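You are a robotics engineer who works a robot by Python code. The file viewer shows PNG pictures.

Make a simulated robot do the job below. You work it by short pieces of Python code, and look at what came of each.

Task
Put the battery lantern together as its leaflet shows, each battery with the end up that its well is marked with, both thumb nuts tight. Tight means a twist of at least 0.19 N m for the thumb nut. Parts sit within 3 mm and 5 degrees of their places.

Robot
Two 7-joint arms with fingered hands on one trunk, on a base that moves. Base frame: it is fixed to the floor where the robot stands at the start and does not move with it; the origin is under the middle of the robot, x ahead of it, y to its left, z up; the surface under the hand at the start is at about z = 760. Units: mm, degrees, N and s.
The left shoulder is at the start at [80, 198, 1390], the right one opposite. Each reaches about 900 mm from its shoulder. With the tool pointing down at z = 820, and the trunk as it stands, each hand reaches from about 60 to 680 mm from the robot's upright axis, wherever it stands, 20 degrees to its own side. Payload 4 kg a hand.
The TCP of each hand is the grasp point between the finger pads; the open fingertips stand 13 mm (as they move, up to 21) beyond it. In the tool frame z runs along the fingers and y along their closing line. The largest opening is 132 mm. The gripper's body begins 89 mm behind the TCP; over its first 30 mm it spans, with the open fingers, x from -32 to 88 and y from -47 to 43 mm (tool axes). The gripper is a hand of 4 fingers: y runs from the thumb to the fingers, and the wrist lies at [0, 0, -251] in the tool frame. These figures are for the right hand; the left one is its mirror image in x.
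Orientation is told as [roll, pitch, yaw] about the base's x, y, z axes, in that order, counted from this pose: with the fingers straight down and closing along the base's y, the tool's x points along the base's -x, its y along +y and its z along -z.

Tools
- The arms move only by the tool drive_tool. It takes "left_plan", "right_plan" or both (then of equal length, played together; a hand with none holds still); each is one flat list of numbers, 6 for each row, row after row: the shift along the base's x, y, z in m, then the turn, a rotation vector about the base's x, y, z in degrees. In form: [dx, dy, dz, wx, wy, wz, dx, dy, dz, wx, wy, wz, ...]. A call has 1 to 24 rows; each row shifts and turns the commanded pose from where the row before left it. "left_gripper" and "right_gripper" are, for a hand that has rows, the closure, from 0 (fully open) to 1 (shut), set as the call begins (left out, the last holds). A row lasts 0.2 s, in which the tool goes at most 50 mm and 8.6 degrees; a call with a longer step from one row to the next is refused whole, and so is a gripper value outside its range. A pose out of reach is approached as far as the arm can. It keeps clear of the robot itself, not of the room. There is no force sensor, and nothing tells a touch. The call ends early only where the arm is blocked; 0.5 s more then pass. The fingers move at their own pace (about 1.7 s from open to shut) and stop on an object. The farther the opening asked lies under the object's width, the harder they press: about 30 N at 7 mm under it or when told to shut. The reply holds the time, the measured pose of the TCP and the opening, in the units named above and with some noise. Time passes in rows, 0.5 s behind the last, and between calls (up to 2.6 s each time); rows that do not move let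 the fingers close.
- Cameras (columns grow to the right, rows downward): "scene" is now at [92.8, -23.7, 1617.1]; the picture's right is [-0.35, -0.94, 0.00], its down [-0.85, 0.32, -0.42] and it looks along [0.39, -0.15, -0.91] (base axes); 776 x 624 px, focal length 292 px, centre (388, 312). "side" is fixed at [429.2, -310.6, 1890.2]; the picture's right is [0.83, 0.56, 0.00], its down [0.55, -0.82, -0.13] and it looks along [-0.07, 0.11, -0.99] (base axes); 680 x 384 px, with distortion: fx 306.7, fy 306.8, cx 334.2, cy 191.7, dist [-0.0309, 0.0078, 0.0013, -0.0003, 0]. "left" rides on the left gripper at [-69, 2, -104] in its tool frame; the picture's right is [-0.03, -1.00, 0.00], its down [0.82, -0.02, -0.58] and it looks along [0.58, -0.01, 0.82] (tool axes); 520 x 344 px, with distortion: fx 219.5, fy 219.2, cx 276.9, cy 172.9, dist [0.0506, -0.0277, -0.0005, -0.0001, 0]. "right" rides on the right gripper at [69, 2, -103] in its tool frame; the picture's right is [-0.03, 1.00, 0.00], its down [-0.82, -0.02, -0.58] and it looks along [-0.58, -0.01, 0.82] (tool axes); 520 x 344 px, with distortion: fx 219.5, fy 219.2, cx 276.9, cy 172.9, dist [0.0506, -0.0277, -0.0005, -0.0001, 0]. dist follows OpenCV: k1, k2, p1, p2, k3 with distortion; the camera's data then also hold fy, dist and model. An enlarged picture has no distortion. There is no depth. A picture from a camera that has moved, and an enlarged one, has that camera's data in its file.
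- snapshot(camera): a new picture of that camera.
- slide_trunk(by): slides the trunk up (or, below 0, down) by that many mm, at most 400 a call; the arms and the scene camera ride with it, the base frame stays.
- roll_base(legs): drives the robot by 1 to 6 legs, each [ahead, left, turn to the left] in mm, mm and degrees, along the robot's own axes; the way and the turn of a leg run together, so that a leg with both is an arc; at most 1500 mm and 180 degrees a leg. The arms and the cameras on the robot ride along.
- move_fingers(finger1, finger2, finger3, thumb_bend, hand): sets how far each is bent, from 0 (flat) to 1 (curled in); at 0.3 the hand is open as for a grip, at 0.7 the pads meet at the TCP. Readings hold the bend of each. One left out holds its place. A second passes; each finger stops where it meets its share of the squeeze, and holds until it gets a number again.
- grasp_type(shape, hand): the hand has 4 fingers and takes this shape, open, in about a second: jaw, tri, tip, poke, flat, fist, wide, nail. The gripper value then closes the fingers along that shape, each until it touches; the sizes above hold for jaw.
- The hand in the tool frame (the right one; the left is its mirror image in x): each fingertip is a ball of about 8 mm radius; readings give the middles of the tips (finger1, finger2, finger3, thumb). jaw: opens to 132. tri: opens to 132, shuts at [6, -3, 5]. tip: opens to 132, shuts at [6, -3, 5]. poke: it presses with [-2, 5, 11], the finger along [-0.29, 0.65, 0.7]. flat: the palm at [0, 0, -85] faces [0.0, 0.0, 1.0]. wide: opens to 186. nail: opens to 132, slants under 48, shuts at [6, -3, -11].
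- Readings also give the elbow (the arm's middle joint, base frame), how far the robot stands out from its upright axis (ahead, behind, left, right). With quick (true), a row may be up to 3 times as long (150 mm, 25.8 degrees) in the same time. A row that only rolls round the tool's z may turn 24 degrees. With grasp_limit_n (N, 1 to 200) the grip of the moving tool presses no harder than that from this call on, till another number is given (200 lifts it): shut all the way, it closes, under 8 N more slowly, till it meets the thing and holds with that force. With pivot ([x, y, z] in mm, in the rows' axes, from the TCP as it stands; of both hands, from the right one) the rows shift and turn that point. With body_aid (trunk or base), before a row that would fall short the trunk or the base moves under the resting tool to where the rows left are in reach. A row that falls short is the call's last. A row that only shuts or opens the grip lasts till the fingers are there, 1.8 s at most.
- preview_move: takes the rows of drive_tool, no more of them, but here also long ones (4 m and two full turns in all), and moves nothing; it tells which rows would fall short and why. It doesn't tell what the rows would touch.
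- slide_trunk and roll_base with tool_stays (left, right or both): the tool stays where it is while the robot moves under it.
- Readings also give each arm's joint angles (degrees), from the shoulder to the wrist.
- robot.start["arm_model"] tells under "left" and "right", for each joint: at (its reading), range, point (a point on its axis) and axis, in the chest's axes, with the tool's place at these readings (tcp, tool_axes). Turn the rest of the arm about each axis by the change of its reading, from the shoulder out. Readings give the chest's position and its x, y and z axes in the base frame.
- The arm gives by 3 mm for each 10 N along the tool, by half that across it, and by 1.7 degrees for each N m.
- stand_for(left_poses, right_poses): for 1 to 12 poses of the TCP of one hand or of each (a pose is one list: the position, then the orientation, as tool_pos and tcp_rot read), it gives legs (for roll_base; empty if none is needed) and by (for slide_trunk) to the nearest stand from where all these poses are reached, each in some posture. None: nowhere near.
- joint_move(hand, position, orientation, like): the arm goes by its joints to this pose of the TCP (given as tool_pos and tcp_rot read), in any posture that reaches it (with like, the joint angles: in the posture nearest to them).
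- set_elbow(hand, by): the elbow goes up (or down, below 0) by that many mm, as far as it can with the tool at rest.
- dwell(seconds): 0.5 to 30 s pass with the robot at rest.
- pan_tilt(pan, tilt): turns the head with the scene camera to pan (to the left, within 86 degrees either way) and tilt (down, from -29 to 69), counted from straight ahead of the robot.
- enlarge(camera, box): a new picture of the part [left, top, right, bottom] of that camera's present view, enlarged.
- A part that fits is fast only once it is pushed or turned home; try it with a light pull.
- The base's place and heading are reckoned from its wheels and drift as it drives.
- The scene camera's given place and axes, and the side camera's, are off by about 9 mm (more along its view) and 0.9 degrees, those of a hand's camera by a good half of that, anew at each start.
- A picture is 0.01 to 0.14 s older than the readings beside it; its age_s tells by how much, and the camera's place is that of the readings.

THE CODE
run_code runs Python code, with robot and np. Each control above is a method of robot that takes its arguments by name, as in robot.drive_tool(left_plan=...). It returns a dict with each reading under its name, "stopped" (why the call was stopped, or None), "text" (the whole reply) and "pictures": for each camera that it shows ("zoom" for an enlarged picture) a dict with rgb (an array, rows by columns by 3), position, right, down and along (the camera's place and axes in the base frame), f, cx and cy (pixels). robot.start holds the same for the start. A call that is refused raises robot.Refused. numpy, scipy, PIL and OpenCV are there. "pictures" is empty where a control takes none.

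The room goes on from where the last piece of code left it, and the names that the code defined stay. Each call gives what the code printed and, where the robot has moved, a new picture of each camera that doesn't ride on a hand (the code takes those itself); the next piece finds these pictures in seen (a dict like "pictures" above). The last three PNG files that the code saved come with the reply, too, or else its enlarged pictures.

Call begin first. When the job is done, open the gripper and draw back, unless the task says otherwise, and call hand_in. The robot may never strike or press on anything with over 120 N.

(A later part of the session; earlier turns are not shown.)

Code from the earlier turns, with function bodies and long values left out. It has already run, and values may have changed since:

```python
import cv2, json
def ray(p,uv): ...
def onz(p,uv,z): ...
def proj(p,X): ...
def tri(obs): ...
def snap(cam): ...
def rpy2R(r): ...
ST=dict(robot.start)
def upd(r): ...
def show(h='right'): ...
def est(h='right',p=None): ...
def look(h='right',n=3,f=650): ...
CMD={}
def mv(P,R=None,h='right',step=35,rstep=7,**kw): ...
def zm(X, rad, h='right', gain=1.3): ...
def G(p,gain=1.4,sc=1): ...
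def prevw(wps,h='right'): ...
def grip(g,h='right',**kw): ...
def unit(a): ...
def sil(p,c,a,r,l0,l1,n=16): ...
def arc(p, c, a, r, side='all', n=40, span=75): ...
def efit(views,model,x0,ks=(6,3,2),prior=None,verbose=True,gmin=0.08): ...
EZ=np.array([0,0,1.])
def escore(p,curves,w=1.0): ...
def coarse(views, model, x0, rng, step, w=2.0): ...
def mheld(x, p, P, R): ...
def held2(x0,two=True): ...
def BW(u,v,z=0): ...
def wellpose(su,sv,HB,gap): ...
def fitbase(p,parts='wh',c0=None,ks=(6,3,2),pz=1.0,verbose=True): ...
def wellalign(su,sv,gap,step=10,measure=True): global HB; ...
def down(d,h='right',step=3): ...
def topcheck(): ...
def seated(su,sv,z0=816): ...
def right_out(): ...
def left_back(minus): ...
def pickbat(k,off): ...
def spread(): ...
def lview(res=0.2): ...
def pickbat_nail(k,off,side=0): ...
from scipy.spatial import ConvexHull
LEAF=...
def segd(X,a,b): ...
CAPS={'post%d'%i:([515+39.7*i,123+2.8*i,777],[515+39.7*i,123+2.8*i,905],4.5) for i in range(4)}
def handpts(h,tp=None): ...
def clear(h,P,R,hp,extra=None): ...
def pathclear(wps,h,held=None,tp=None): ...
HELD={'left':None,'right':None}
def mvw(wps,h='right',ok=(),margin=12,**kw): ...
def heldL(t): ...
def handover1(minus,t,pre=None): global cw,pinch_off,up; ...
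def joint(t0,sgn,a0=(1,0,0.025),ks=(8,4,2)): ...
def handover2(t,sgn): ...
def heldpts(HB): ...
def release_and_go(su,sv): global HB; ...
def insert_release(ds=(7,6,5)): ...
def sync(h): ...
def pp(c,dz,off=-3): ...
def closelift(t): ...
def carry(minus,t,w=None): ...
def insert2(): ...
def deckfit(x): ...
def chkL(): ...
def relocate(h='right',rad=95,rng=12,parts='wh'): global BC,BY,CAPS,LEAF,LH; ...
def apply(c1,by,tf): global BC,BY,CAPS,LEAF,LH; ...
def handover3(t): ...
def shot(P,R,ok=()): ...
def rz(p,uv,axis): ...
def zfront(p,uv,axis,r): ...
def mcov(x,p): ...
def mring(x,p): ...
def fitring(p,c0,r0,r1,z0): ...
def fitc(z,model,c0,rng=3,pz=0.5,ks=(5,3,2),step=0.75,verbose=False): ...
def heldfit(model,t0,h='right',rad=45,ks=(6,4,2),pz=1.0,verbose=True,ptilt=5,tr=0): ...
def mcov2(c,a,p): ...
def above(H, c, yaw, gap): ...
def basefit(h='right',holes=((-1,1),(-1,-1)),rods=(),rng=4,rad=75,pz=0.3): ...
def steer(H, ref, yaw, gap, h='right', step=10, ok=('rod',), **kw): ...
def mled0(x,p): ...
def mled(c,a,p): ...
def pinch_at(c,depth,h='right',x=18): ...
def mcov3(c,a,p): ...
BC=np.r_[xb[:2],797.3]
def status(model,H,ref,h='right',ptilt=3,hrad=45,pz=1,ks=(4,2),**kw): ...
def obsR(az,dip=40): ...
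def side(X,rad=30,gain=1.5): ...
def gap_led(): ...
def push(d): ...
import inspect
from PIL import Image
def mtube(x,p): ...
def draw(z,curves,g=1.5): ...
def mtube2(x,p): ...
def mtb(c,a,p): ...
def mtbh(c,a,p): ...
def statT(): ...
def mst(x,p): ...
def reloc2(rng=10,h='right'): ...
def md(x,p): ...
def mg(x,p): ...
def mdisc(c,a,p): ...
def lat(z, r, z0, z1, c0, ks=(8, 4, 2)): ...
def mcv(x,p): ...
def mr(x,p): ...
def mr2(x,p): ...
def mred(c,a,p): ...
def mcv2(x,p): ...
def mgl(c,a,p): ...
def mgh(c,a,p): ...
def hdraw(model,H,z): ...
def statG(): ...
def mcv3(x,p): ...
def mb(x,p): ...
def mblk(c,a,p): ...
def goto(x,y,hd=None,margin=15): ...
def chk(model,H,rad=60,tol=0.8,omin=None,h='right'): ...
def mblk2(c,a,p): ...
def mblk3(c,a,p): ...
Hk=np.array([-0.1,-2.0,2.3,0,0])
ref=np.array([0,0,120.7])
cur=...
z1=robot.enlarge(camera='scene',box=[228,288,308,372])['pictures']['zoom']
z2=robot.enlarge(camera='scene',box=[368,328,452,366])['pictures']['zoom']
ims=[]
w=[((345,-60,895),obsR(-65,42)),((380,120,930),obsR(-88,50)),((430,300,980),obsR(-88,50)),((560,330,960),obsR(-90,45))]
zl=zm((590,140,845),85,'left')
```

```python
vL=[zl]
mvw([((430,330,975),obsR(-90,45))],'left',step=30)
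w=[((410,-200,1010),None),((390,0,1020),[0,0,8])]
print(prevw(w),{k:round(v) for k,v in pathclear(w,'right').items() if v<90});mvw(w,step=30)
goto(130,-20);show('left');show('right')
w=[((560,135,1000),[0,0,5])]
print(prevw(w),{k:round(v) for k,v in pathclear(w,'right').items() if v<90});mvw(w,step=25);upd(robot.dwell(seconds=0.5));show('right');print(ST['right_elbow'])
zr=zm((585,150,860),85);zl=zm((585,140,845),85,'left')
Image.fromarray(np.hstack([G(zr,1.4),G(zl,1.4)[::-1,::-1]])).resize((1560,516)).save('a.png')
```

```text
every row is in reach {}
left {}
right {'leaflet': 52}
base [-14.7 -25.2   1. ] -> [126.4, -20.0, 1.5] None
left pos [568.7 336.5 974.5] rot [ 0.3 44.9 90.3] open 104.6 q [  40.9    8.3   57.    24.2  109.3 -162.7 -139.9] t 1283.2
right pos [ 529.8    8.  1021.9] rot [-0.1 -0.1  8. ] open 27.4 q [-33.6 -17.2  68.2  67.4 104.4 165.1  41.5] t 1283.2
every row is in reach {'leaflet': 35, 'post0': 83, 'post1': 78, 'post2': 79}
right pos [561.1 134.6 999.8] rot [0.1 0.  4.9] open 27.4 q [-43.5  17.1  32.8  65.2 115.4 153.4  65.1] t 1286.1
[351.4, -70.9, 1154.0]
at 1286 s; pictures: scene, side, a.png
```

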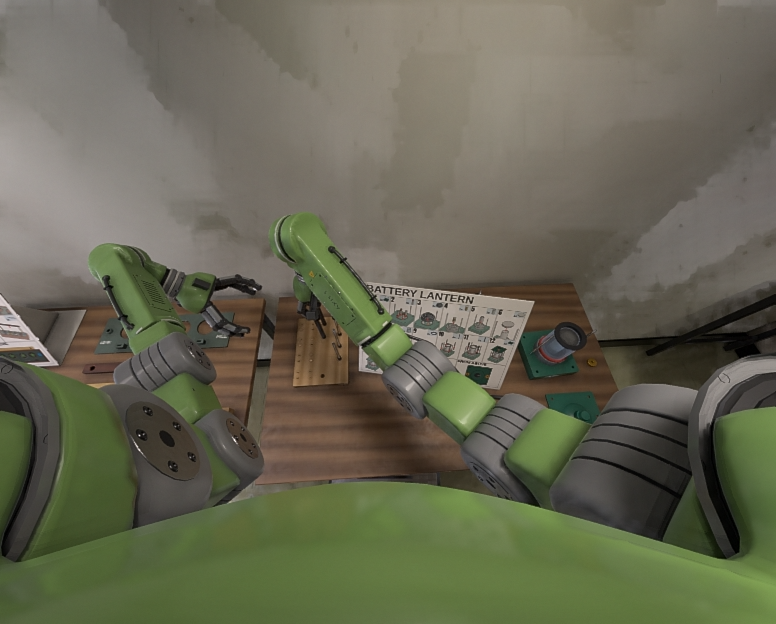

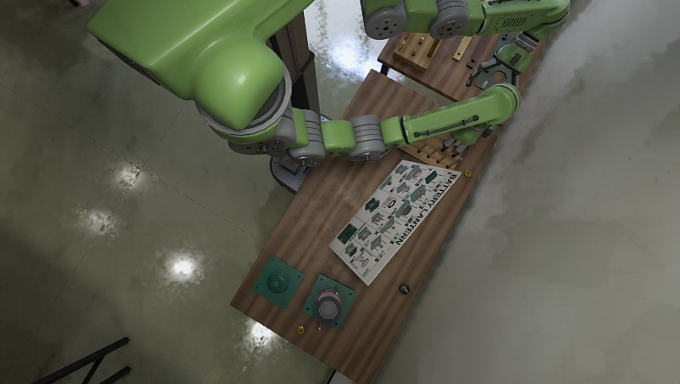

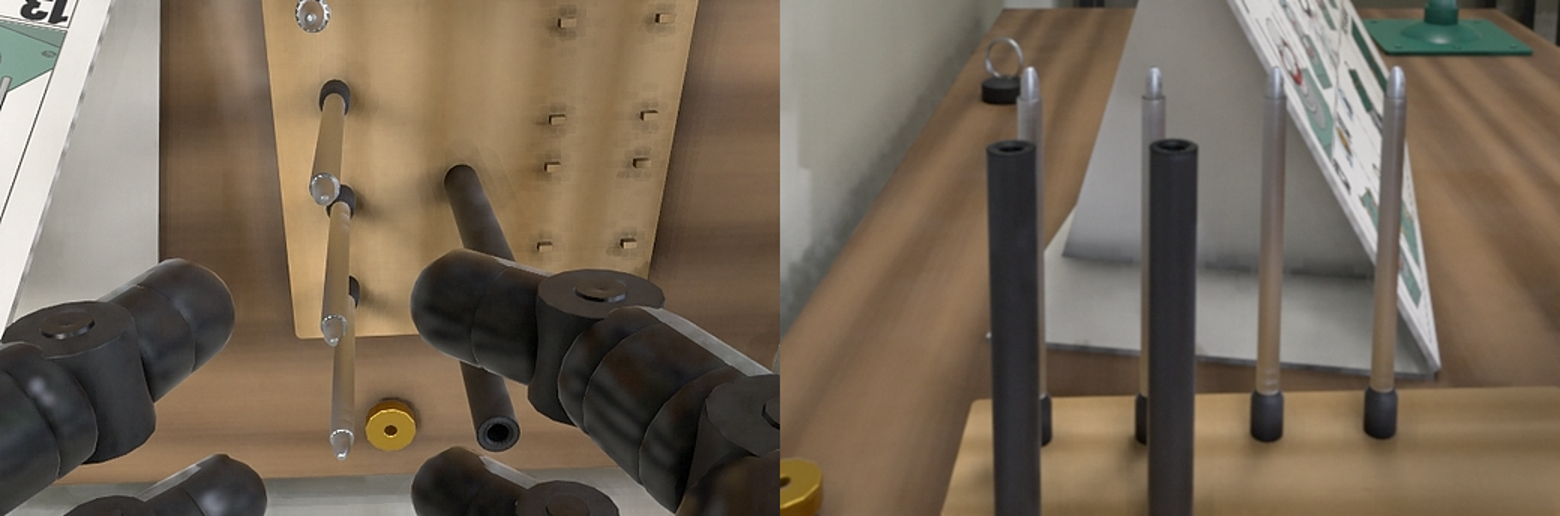

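```python
def L(u,v): return (zl,(519.5-(u-780)/1.5+0.33,346.5-v/1.5+0.33))
def Rr(u,v): return (zr,(u/1.5,v/1.5))
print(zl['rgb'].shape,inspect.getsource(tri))
tipsP=[]
for r_,l_ in [((311,19),(1396,67)),((324,198),(1276,67)),((333,343),(1154,67)),((342,458),(1031,67))]:
    t=tri([Rr(*r_),L(*l_)]);print(t);tipsP.append(t[0] if isinstance(t,tuple) else t)
print('foot1',tri([Rr(335,95),L(1266,436)]))
print('sl1',tri([Rr(498,433),L(1011,149)]))
def mp(x,p):
    # x: centre of shoulder(3), body r, foot r, length shoulder->foot bottom, foot height
    c=np.array(x[:3]);o=sil(p,c,EZ,x[3],-95,-8,14)+[arc(p,c-[0,0,x[5]],EZ,x[4],'near',span=60)]
    if p is zl:o+=sil(p,c,EZ,x[4],-x[5]+2,-x[5]+11,6)+[arc(p,c,EZ,x[3],'near',span=70)]
    else:o+=[arc(p,c,EZ,x[3],'near',span=70)]
    return o
x1=efit([zl,zr],mp,np.r_[np.array(tipsP[1])-[0,0,10],3.75,5.4,121],ks=(4,3,2),prior=[9,9,9,2,2,9])
Image.fromarray(np.hstack([draw(zr,mp(x1,zr)),draw(zl,mp(x1,zl))[::-1,::-1]])).resize((1560,516)).save('a.png')
```

```text
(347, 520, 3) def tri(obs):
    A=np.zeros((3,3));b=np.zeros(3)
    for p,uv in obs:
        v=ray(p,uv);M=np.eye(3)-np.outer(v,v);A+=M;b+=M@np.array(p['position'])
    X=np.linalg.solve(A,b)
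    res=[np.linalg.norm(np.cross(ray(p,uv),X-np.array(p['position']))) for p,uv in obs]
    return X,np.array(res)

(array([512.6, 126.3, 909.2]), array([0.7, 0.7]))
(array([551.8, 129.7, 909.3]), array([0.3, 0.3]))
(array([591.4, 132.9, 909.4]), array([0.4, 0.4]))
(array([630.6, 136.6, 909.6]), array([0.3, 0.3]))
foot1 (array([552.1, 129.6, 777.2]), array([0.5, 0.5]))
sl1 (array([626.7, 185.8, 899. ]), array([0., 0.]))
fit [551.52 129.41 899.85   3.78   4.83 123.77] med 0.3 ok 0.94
at 1286 s; pictures: a.png
```

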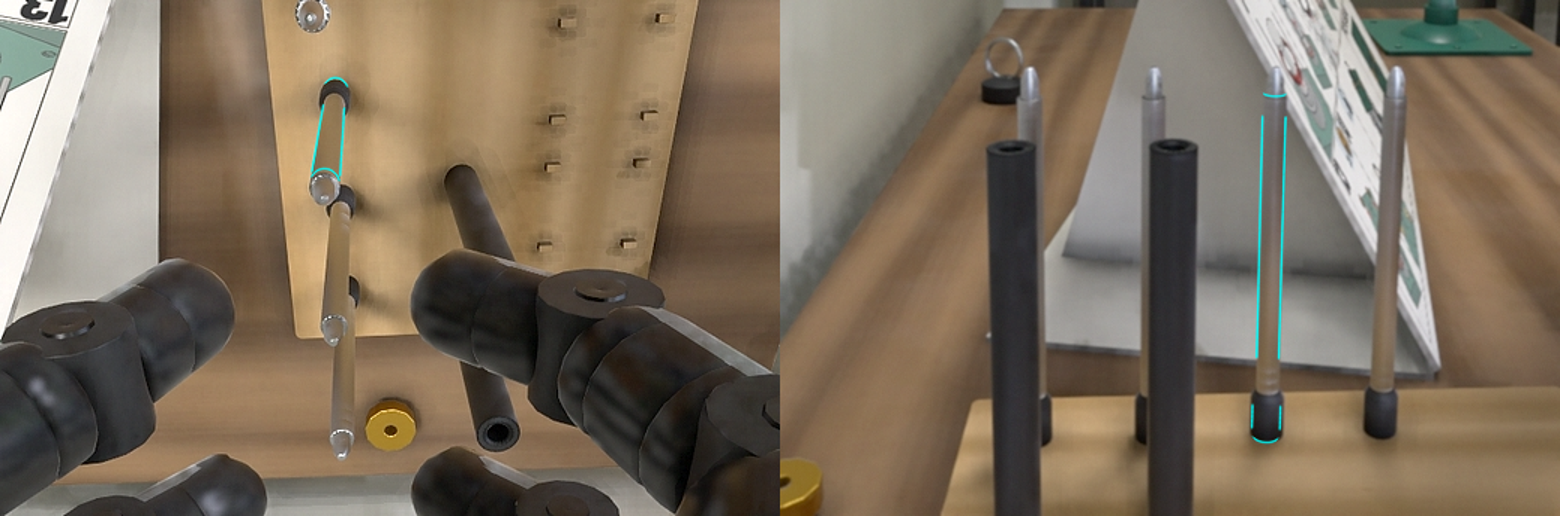

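```python
PO=[np.r_[np.array(t)[:2],899.3] for t in tipsP]
SL=[np.array([582.2,182,899.]),np.array([626.7,185.8,899.])]
for i,c in enumerate(PO):CAPS['post%d'%i]=(np.r_[c[:2],777],np.r_[c[:2],906],3.8)
for i,c in enumerate(SL):CAPS['sl%d'%i]=(np.r_[c[:2],777],np.r_[c[:2],896],6.7)
def TP(y,y2=None):
    y2=y if y2 is None else y2;return np.array([[18,y,5],[-18,y2,5],[-18,-y2,5],[18,-y,5]],float)
hp=np.vstack([handpts('right',TP(15)),handpts('right',TP(9,6))])
def pinchP(c,depth,R): return np.array(c)+[0,0,5-depth]-R[:,0]*18
for i in range(4):
    print('post',i)
    for y in range(-130,181,15):
        R=rpy2R([0,0,y]);d=clear('right',pinchP(PO[i],8,R),R,hp);d.pop('post%d'%i)
        print('  ',y,{k:round(v) for k,v in d.items() if v<16})
Image.fromarray(G(zr,1.4)).save('a.png')
```

```text
post 0
   -130 {'post1': 15}
   -115 {'post1': 7}
   -100 {'post1': 0}
   -85 {'leaflet': 16, 'post1': -4}
   -70 {'post1': 0}
   -55 {'post1': 4}
   -40 {'post1': -5}
   -25 {'post1': -11}
   -10 {'post1': -11}
   5 {'post1': -6}
   20 {'post1': -11}
   35 {'post1': -11}
   50 {'post1': -5}
   65 {'post1': 4}
   80 {'post1': 0}
   95 {'post1': -4}
   110 {'post1': 0}
   125 {'post1': 7}
   140 {'post1': 15}
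   155 {}
   170 {}
post 1
   -130 {'leaflet': 10, 'post0': -5, 'post2': 15}
   -115 {'leaflet': 4, 'post0': 4, 'post2': 7}
   -100 {'leaflet': 10, 'post0': 0, 'post2': 0}
   -85 {'leaflet': 13, 'post0': -4, 'post2': -4}
   -70 {'leaflet': 10, 'post0': 0, 'post2': 0}
   -55 {'leaflet': 8, 'post0': 7, 'post2': 4}
   -40 {'leaflet': 4, 'post0': 15, 'post2': -5}
   -25 {'leaflet': 5, 'post2': -11}
   -10 {'leaflet': 3, 'post2': -10}
   5 {'leaflet': 11, 'post2': -6, 'sl0': 7}
   20 {'leaflet': 14, 'post2': -10, 'sl0': 2}
   35 {'post2': -11, 'sl0': 4}
   50 {'post0': 15, 'post2': -5, 'sl0': 8}
   65 {'post0': 7, 'post2': 4, 'sl0': 9}
   80 {'post0': 0, 'post2': 0, 'sl0': 5}
   95 {'post0': -4, 'post2': -4, 'sl0': 2}
   110 {'post0': 0, 'post2': 0, 'sl0': 5}
   125 {'post0': 4, 'post2': 8, 'sl0': 13}
   140 {'post0': -5, 'post2': 16}
   155 {'post0': -11}
   170 {'post0': -11}
post 2
   -130 {'leaflet': 0, 'post1': -5, 'post3': 15}
   -115 {'leaflet': 6, 'post1': 4, 'post3': 8}
   -100 {'leaflet': 12, 'post1': 0, 'post3': 0}
   -85 {'leaflet': 16, 'post1': -4, 'post3': -4}
   -70 {'leaflet': 5, 'post1': 0, 'post3': 0}
   -55 {'leaflet': 3, 'post1': 8, 'post3': 4}
   -40 {'leaflet': -1, 'post1': 16, 'post3': -4}
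   -25 {'leaflet': 0, 'post3': -11}
   -10 {'leaflet': 7, 'post3': -11, 'sl0': 11}
   5 {'leaflet': 11, 'post3': -6, 'sl0': 8, 'sl1': 7}
   20 {'leaflet': 14, 'post3': -11, 'sl0': 8, 'sl1': 5}
   35 {'post3': -11, 'sl0': 9, 'sl1': 8}
   50 {'post1': 15, 'post3': -5, 'sl0': -1, 'sl1': 11}
   65 {'post1': 7, 'post3': 4, 'sl0': -7, 'sl1': 11}
   80 {'post1': 0, 'post3': 0, 'sl0': -5, 'sl1': 7}
   95 {'leaflet': 13, 'post1': -4, 'post3': -4, 'sl0': -2, 'sl1': 5}
   110 {'leaflet': 2, 'post1': 0, 'post3': 0, 'sl0': -2, 'sl1': 8}
   125 {'leaflet': 9, 'post1': 4, 'post3': 7, 'sl0': -6}
   140 {'post1': -5, 'post3': 15, 'sl0': -6}
   155 {'leaflet': 16, 'post1': -11, 'sl0': 2}
   170 {'leaflet': 12, 'post1': -10, 'sl0': 11}
post 3
   -130 {'leaflet': 7, 'post2': -5}
   -115 {'leaflet': 10, 'post2': 4}
   -100 {'leaflet': 4, 'post2': 0}
   -85 {'leaflet': 3, 'post2': -4}
   -70 {'leaflet': 7, 'post2': 0}
   -55 {'leaflet': 6, 'post2': 7}
   -40 {'leaflet': 6, 'post2': 15}
   -25 {'leaflet': 9, 'sl1': 14}
   -10 {'sl1': 9}
   5 {'sl1': 7}
   20 {'sl1': 9}
   35 {'sl1': 5}
   50 {'post2': 15, 'sl1': -4}
   65 {'leaflet': 7, 'post2': 8, 'sl1': -7}
   80 {'leaflet': 2, 'post2': 0, 'sl0': 12, 'sl1': -4}
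   95 {'leaflet': 1, 'post2': -4, 'sl0': 7, 'sl1': -1}
   110 {'leaflet': 6, 'post2': 0, 'sl0': 9, 'sl1': -4}
   125 {'leaflet': 15, 'post2': 4, 'sl0': 13, 'sl1': -8}
   140 {'post2': -4, 'sl0': 15, 'sl1': -4}
   155 {'post2': -11, 'sl0': 11, 'sl1': 6}
   170 {'post2': -11, 'sl0': 8, 'sl1': 9}
at 1286 s; pictures: a.png
```

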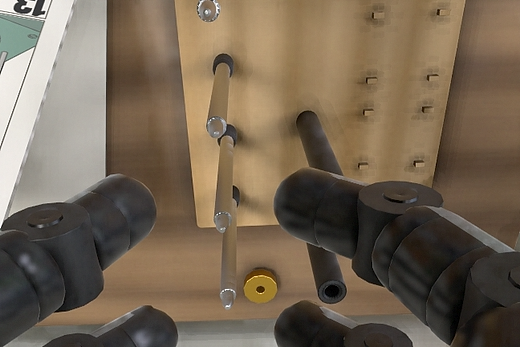

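```python
print(np.round(LEAF))
def leafcurves(): 
    import itertools
    return [np.linspace(LEAF[i],LEAF[j],12) for i,j in itertools.combinations(range(len(LEAF)),2) if LEAF[i][1]>0 and LEAF[j][1]>0]
grip(0.3)
pr=look('right');pl=look('left');ps=snap('scene')
def drawv(p,cs):
    im=G(p,1.4).copy()
    for c in cs:
        ok=((c-p['position'])@p['along'])>20
        if ok.sum()>1:cv2.polylines(im,[np.round(proj(p,c[ok])*16).astype(np.int32)],False,(0,255,255),1,cv2.LINE_AA,4)
    return im
Image.fromarray(drawv(pr,leafcurves())).save('a.png');Image.fromarray(drawv(pl,leafcurves())[::-1,::-1]).save('b.png')
```

```text
[[ 486.   79.  760.]
 [ 436. -348.  760.]
 [ 634.   63. 1013.]
 [ 649.   63. 1013.]
 [ 584. -366. 1013.]
 [ 601. -366. 1013.]
 [ 673.   52.  762.]
 [ 628. -373.  762.]]
at 1287 s; pictures: scene, side, a.png, b.png
```

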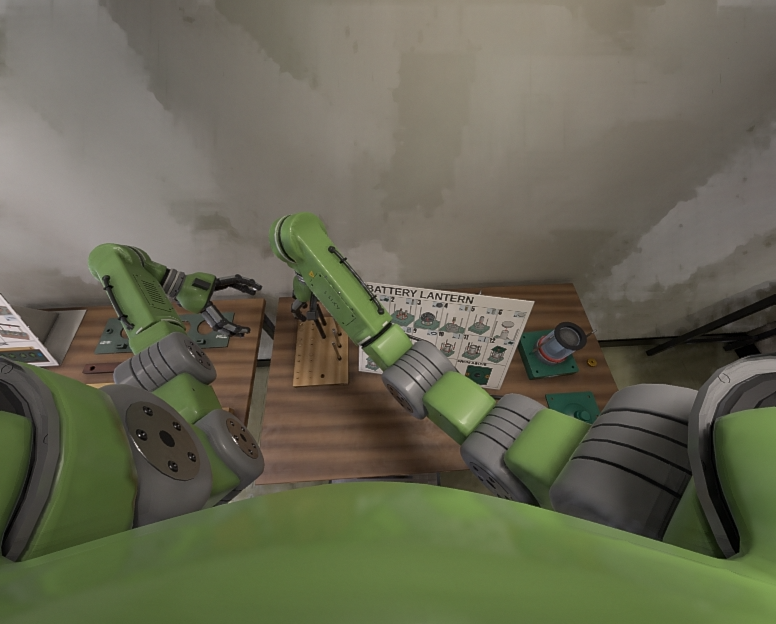

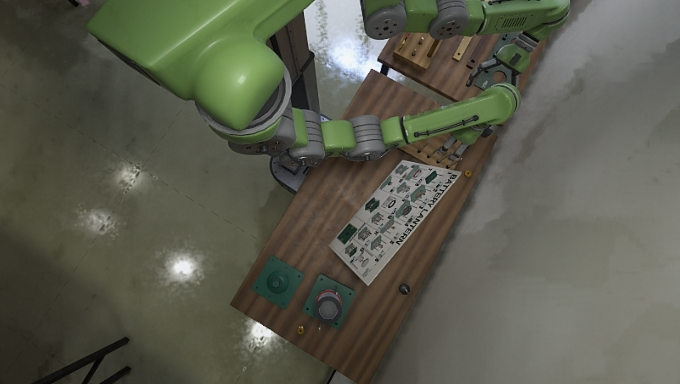

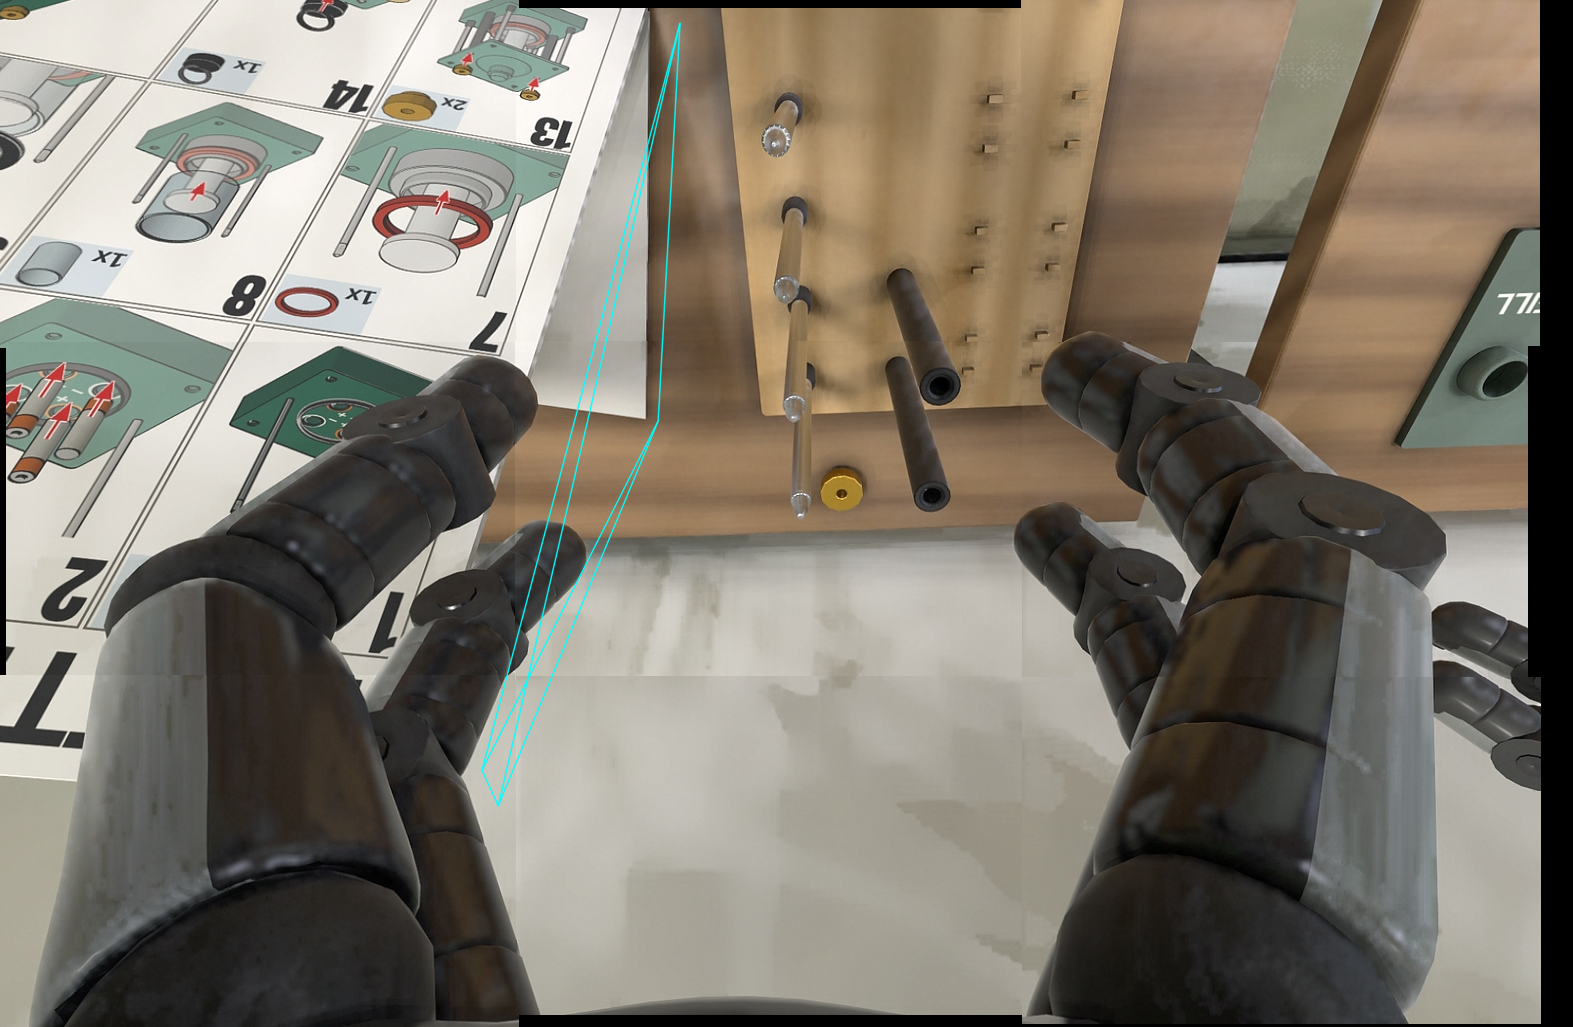

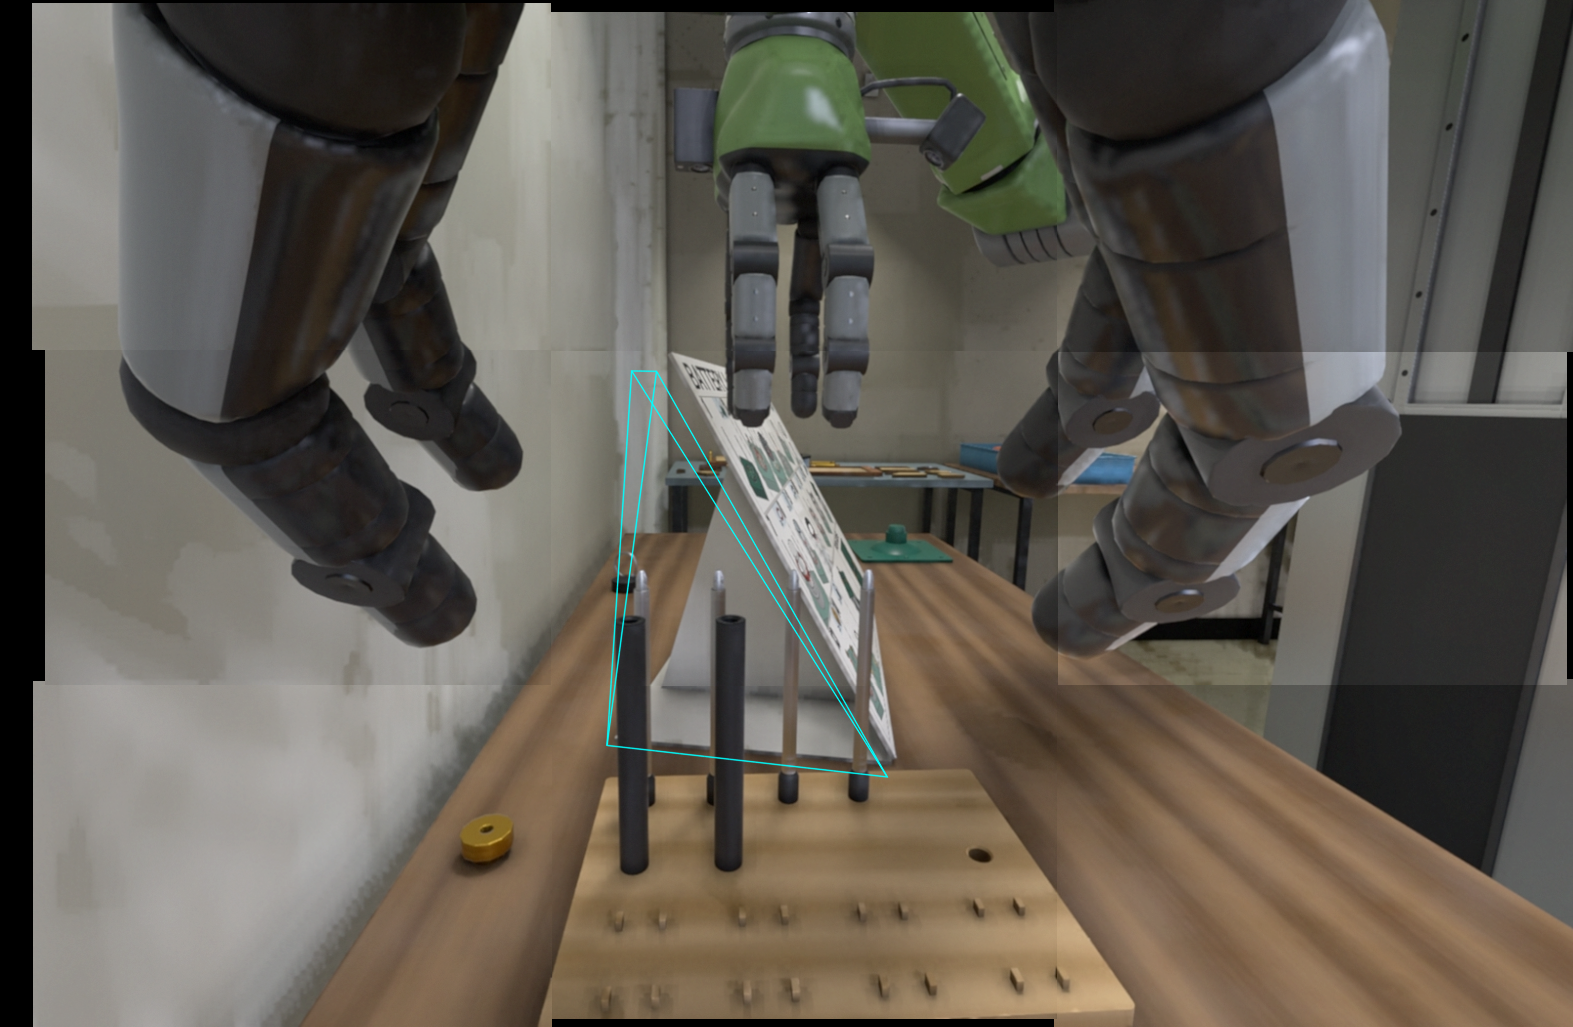

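```python
Hh,Ww=pl['rgb'].shape[:2]
fl=lambda u,v:(Ww-1-u,Hh-1-v)
n_=np.cross(ray(pr,(648,8)),ray(pr,(480,545)))
def hit(p,uv,n,p0):
    v=ray(p,uv);return p['position']+v*((p0-p['position'])@n)/(v@n)
TLc=hit(pl,fl(670,352),n_,pr['position']);BLc=hit(pl,fl(895,756),n_,pr['position']);print(TLc,BLc,onz(pl,fl(893,762),761))
print('back-left foot',onz(pr,(646,418),763))
# top edge direction from the right camera: the edge passes (0,772) and (80,780)
print(onz(pr,(0,772),TLc[2]),onz(pr,(78,780),TLc[2]))
zs=robot.enlarge(camera='side',box=[320,220,400,300])['pictures']['zoom'];zs2=robot.enlarge(camera='side',box=[390,140,480,200])['pictures']['zoom']
z3=robot.enlarge(camera='scene',box=[470,285,560,400])['pictures']['zoom']
Image.fromarray(np.vstack([zs['rgb'],zs2['rgb']])).save('a.png');Image.fromarray(z3['rgb']).save('b.png')
```

```text
[ 627.1   52.5 1024.9] [479.1  69.1 768.8] [478.9  63.2 761. ]
back-left foot [670.8  45.6 763. ]
[ 619.5  -24.6 1024.9] [ 621.8  -10.7 1024.9]
at 1287 s; pictures: a.png, b.png
```

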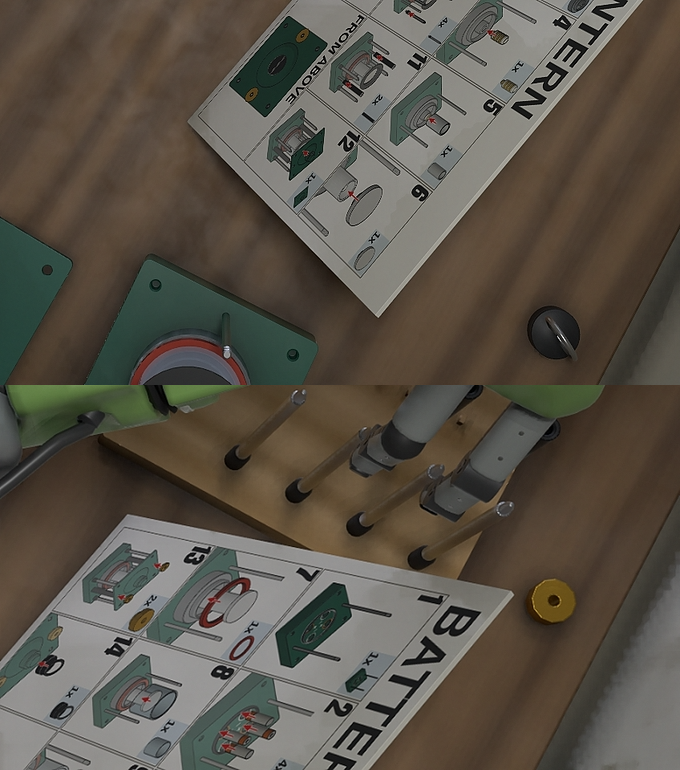

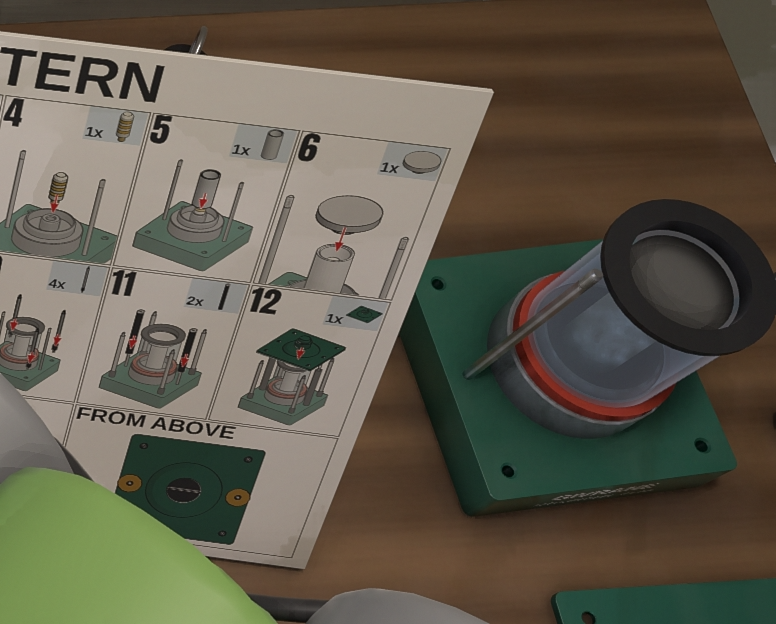

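```python
e_=np.array([-0.115,-0.993,0])*422
Ls=np.array([[477,69.5,760],[477,69.5,770],[625,53,1027],[632,52,1025],[672,47,760]],float)
LEAF=np.vstack([Ls,Ls+e_]);LH=ConvexHull(LEAF).equations
for i in range(4):
    for y in(-10,5,20,155,170,185):
        R=rpy2R([0,0,y]);d=clear('right',pinchP(PO[i],8,R),R,hp);d.pop('post%d'%i)
        print(i,y,{k:round(v) for k,v in d.items() if v<25})
grip(0.88);upd(robot.dwell(seconds=0.5));print(ST['right_fingertips'])
R=rpy2R([0,0,175]);P=pinchP(PO[0],8,R);print(P)
w=[((500,125,975),[0,0,5]),((497,127,970),[0,0,90]),(P+[0,0,45],R)]
print(prevw(w),{k:round(v) for k,v in pathclear(w,'right').items() if v<90})
mvw(w,step=20,rstep=8);upd(robot.dwell(seconds=0.5));show('right');print(ST['right_elbow'])
zr=zm(PO[0]-[0,0,25],40)
Image.fromarray(np.hstack([G(zr,1.4),side(PO[0],60)])).resize((1560,516)).save('a.png')
```

```text
0 -10 {'leaflet': 14, 'post1': -11}
0 5 {'leaflet': 14, 'post1': -6}
0 20 {'leaflet': 24, 'post1': -11}
0 155 {'post1': 21}
0 170 {}
0 185 {}
1 -10 {'leaflet': 12, 'post2': -10, 'sl0': 17}
1 5 {'leaflet': 15, 'post2': -6, 'sl0': 7}
1 20 {'leaflet': 18, 'post2': -10, 'sl0': 2}
1 155 {'leaflet': 23, 'post0': -11, 'post2': 22, 'sl0': 17}
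1 170 {'leaflet': 17, 'post0': -11, 'sl0': 20}
1 185 {'leaflet': 15, 'post0': -6}
2 -10 {'leaflet': 19, 'post3': -11, 'sl0': 11, 'sl1': 16}
2 5 {'leaflet': 22, 'post3': -6, 'sl0': 8, 'sl1': 7}
2 20 {'post3': -11, 'sl0': 8, 'sl1': 5}
2 155 {'leaflet': 24, 'post0': 21, 'post1': -11, 'post3': 21, 'sl0': 2, 'sl1': 20}
2 170 {'leaflet': 21, 'post1': -10, 'sl0': 11, 'sl1': 24}
2 185 {'leaflet': 15, 'post1': -6, 'sl0': 8}
3 -10 {'sl1': 9}
3 5 {'sl1': 7}
3 20 {'sl1': 9}
3 155 {'post1': 21, 'post2': -11, 'sl0': 11, 'sl1': 6}
3 170 {'post2': -11, 'sl0': 8, 'sl1': 9}
3 185 {'leaflet': 23, 'post2': -6, 'sl0': 8, 'sl1': 7}
[[18.4, 16.0, 5.2], [-17.7, 16.3, 4.7], [-18.2, -16.3, 5.1], [19.5, -15.5, 5.5]]
[494.7 127.9 896.3]
every row is in reach {'leaflet': 35, 'post0': 21, 'post1': 35, 'post2': 68, 'sl0': 72}
right pos [496.4 127.5 940.1] rot [ -0.1  -0.3 174.9] open 14.4 q [-48.7  -4.7  56.2  52.6 132.5 131.1 -82.6] t 1296.4
[297.1, -105.0, 1152.7]
at 1296 s; pictures: scene, side, a.png
```

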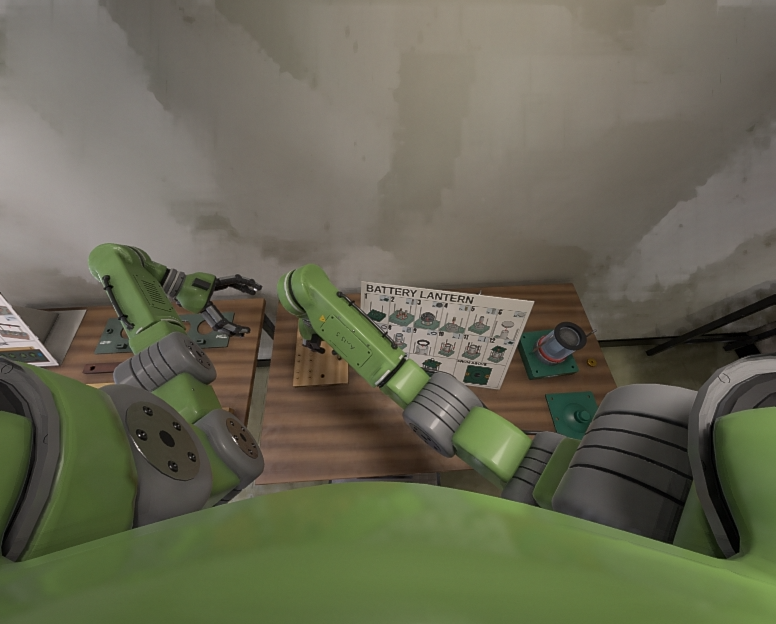

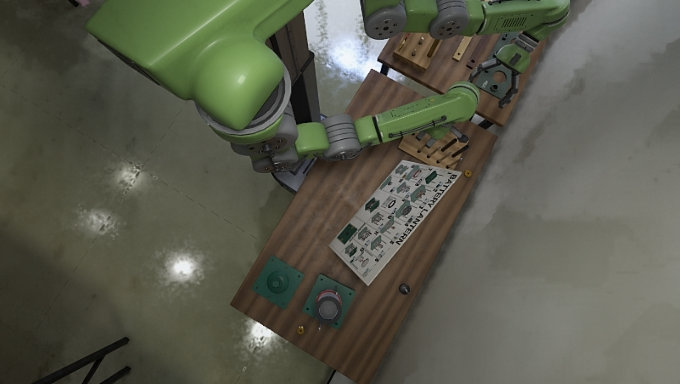

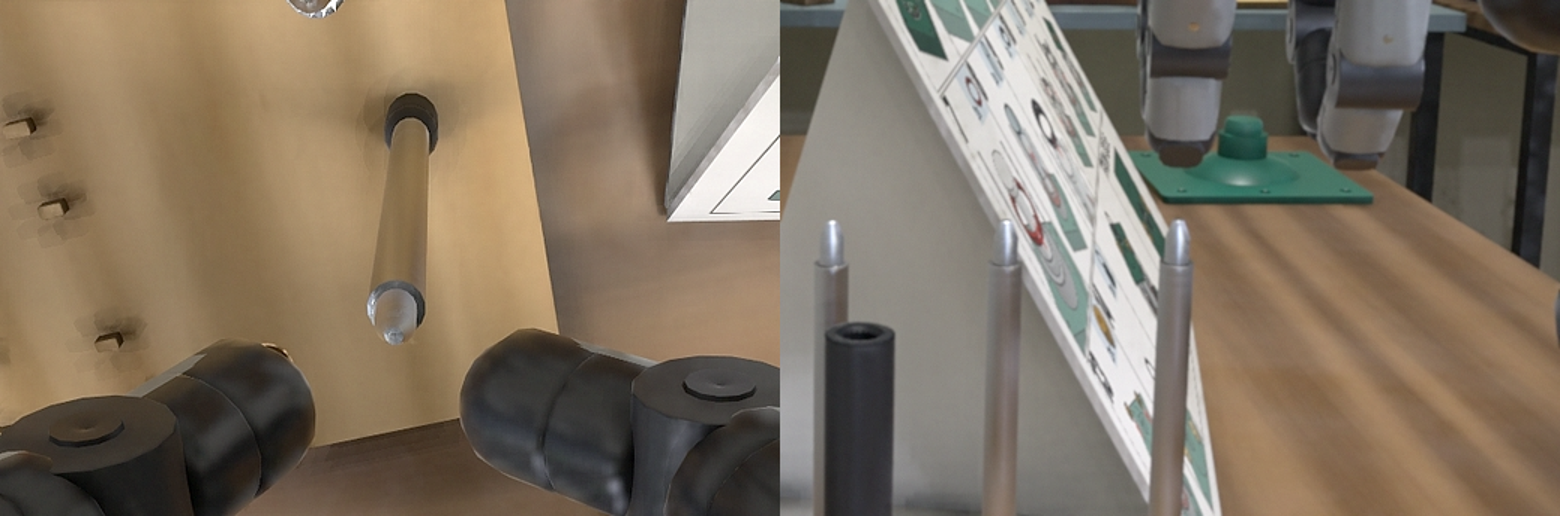

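```python
PL=122.3;FR=5.4
def mpost(c,a,p):
    a=unit(a);return [arc(p,c,a,3.78,'near',span=100,n=30)]+sil(p,c,a,3.78,-90,-10,12)+[arc(p,c-a*PL,a,FR,'near',span=70,n=30)]
def fitpost(c0,z=None,rng=2,model=None,rad=35,tilt=True):
    model=model or mpost
    z=z or zm(np.array(c0)-[0,0,25],rad)
    m=lambda x,p:model(np.array([x[0],x[1],x[2]]),[x[3]/120,x[4]/120,1],p)
    x=coarse([z],m,np.r_[c0,0,0],{0:rng,1:rng},0.5,w=1.5) if rng else np.r_[c0,0,0]
    x=efit([z],m,x,ks=(5,3,2),prior=[9,9,0.05,2,2],verbose=False);return x,z,draw(z,m(x,z))
x,z,im=fitpost(PO[0]);print(x,x[:3]-PO[0])
def pinchgo(c,depth,z,dz=0,step=10,xx=18.5):
    R=z['R'];P=np.array(c)+[0,0,5-depth+dz]-R[:,0]*xx
    mv(CMD['right'][0]+P-z['P'],step=step);upd(robot.dwell(seconds=0.5))
pinchgo(x[:3],9,z,dz=22);x,z,i1=fitpost(x[:3],rng=1);print(x,z['R'].T@(x[:3]-z['P']))
pinchgo(x[:3],9,z,step=6);x,z,i2=fitpost(x[:3],rng=1);print(x,z['R'].T@(x[:3]-z['P']))
Image.fromarray(np.vstack([np.hstack([im,i1]),np.hstack([i2,side(PO[0],30)])])).resize((1560,1032)).save('a.png')
```

```text
[513.  124.3 899.3  -0.2   0. ] [ 0.3 -2.   0. ]
[512.6 125.  899.3  -0.1   0.1] [18.2 -0.3 18.5]
[513.5 125.4 899.3   0.    0.1] [19.4 -0.1 -4.4]
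at 1300 s; pictures: scene, side, a.png
```

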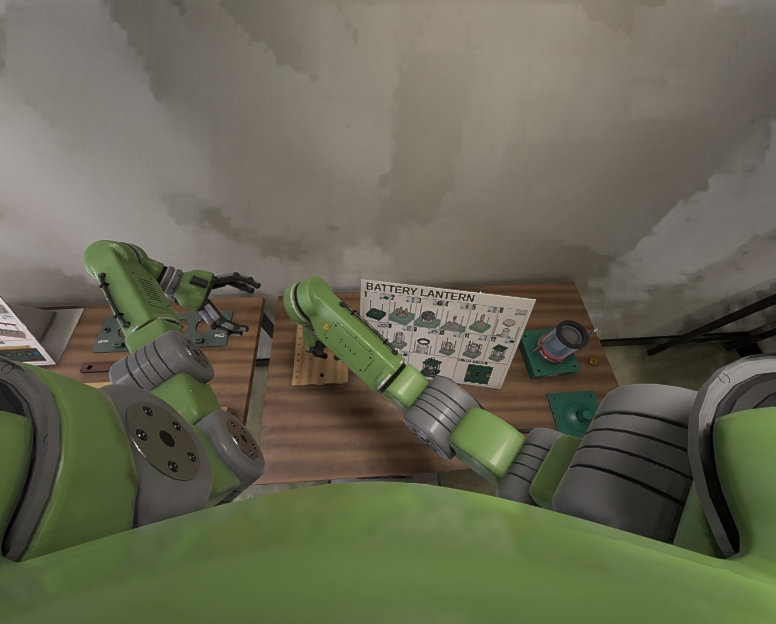

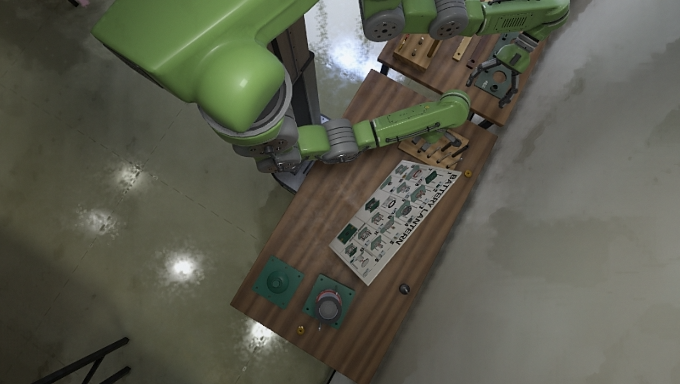

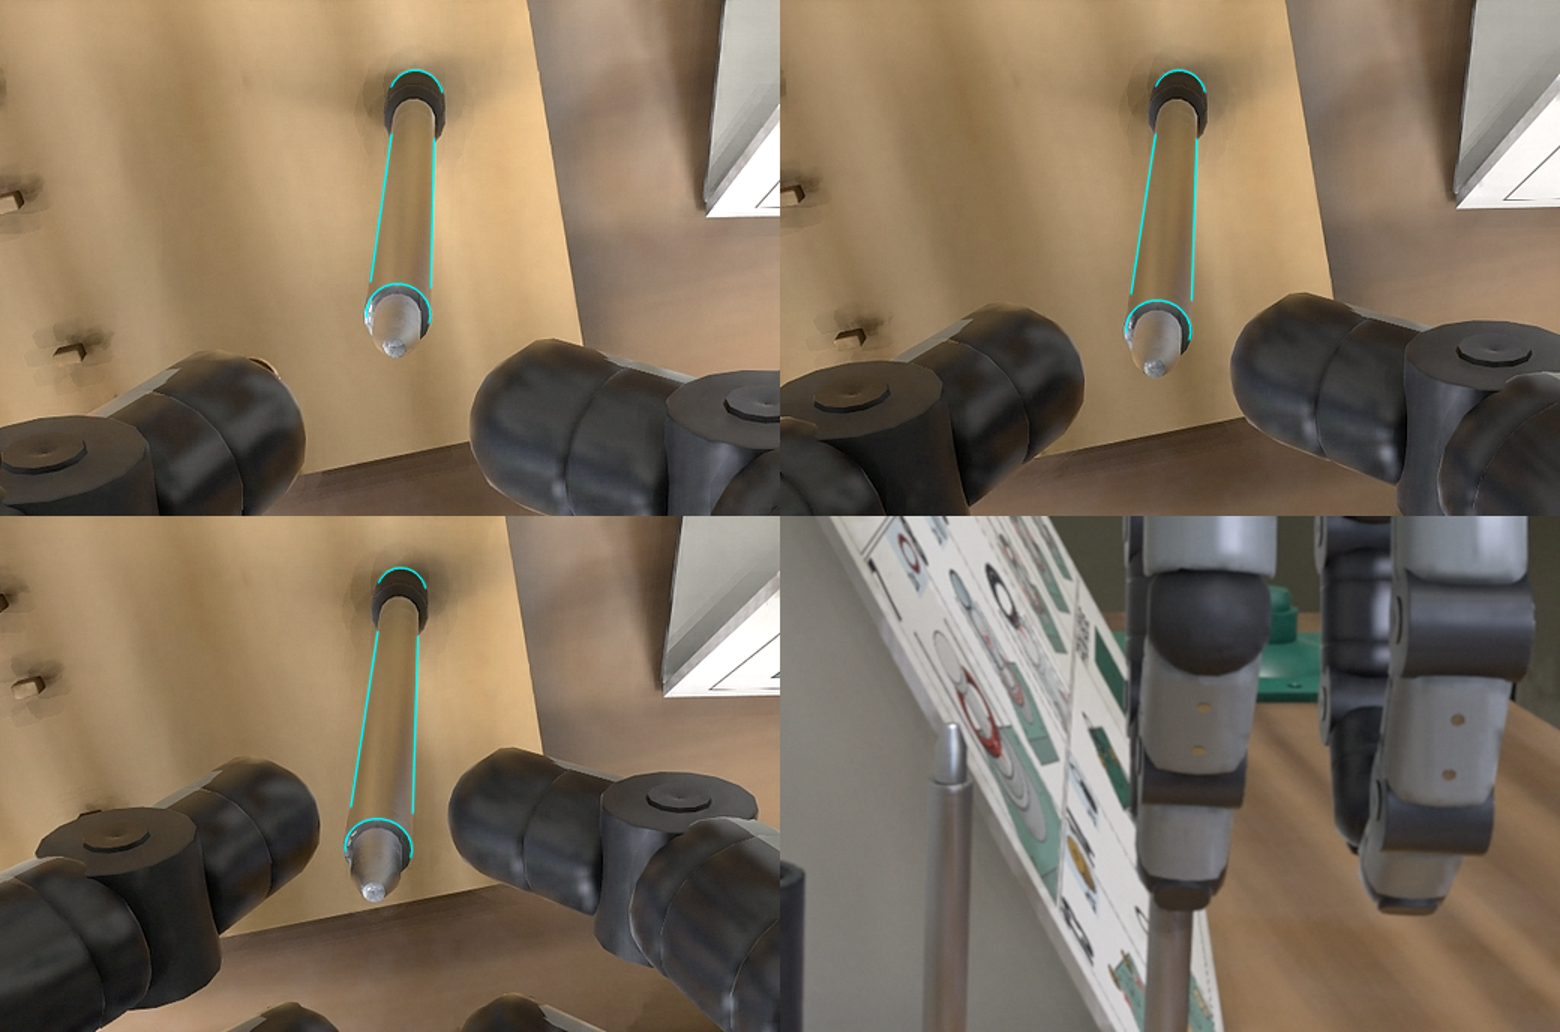

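```python
def centre(c,model=None,depth=9,xx=18.5,tol=0.35,n=3):
    for i in range(n):
        x,z,im=fitpost(c,rng=1,model=model);c=x[:3];t=z['R'].T@(c-z['P']);print('  in tool',t,'lean',x[3:])
        e=np.array([t[0]-xx,t[1],0])
        if abs(e[0])<tol and abs(e[1])<0.7:break
        mv(CMD['right'][0]+z['R']@e);upd(robot.dwell(seconds=0.5))
    return t
t=centre(x[:3])
grip(1.0,grasp_limit_n=7);upd(robot.dwell(seconds=1.0));print(ST['right_fingertips'],ST['right_opening'])
def mph(c,a,p):
    a=unit(a);return [arc(p,c,a,3.78,'near',span=70,n=30)]+sil(p,c,a,3.78,-95,-40,12)+[arc(p,c-a*PL,a,FR,'near',span=70,n=30)]
def heldp(H,model=None,pz=0.3,rad=35):
    model=model or mph;H=np.array(H,float);H=H if len(H)==5 else np.r_[H,0,0]
    P,R=est();z=zm(P+R@(H[:3]+[0,0,25]),rad)
    m=lambda x,p:model(p['P']+p['R']@x[:3],p['R']@unit([np.radians(x[3]),np.radians(x[4]),-1]),p)
    x=coarse([z],m,H,{3:2,4:2},0.25,w=1.5);x=efit([z],m,x,ks=(4,3,2),prior=[9,9,pz,5,5],verbose=False)
    print('held',np.array2string(x,precision=2),round(escore(z,m(x,z)),2));return x,z,draw(z,m(x,z))
Hp,z,i1=heldp(t)
mv(CMD['right'][0]+[0,0,6],step=2);upd(robot.dwell(seconds=0.5));Hp,z,i2=heldp(Hp);s1=side(PO[0]-[0,0,118],25)
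mv(CMD['right'][0]+[0,0,16],step=3);upd(robot.dwell(seconds=0.5));Hp,z,i3=heldp(Hp);s2=side(PO[0]-[0,0,108],25)
Image.fromarray(np.vstack([np.hstack([i1,i2,i3]),np.hstack([s1,s2,side(PO[0]-[0,0,40],90)])])).save('a.png')
```

```text
in tool [19.5 -0.2 -4.4] lean [0.  0.1]
  in tool [18.2  0.1 -4. ] lean [-0.1  0. ]
[[17.7, 11.6, 5.9], [-17.5, 5.7, 4.0], [-17.2, -5.9, 3.8], [18.9, -6.8, 6.6]] 0.1
held [17.32  1.43 -4.01 -0.81  0.31] 1.12
held [16.69  2.05 -4.07 -1.12  0.57] 1.31
held [16.65  2.09 -4.12 -1.22  0.59] 1.31
at 1306 s; pictures: scene, side, a.png
```

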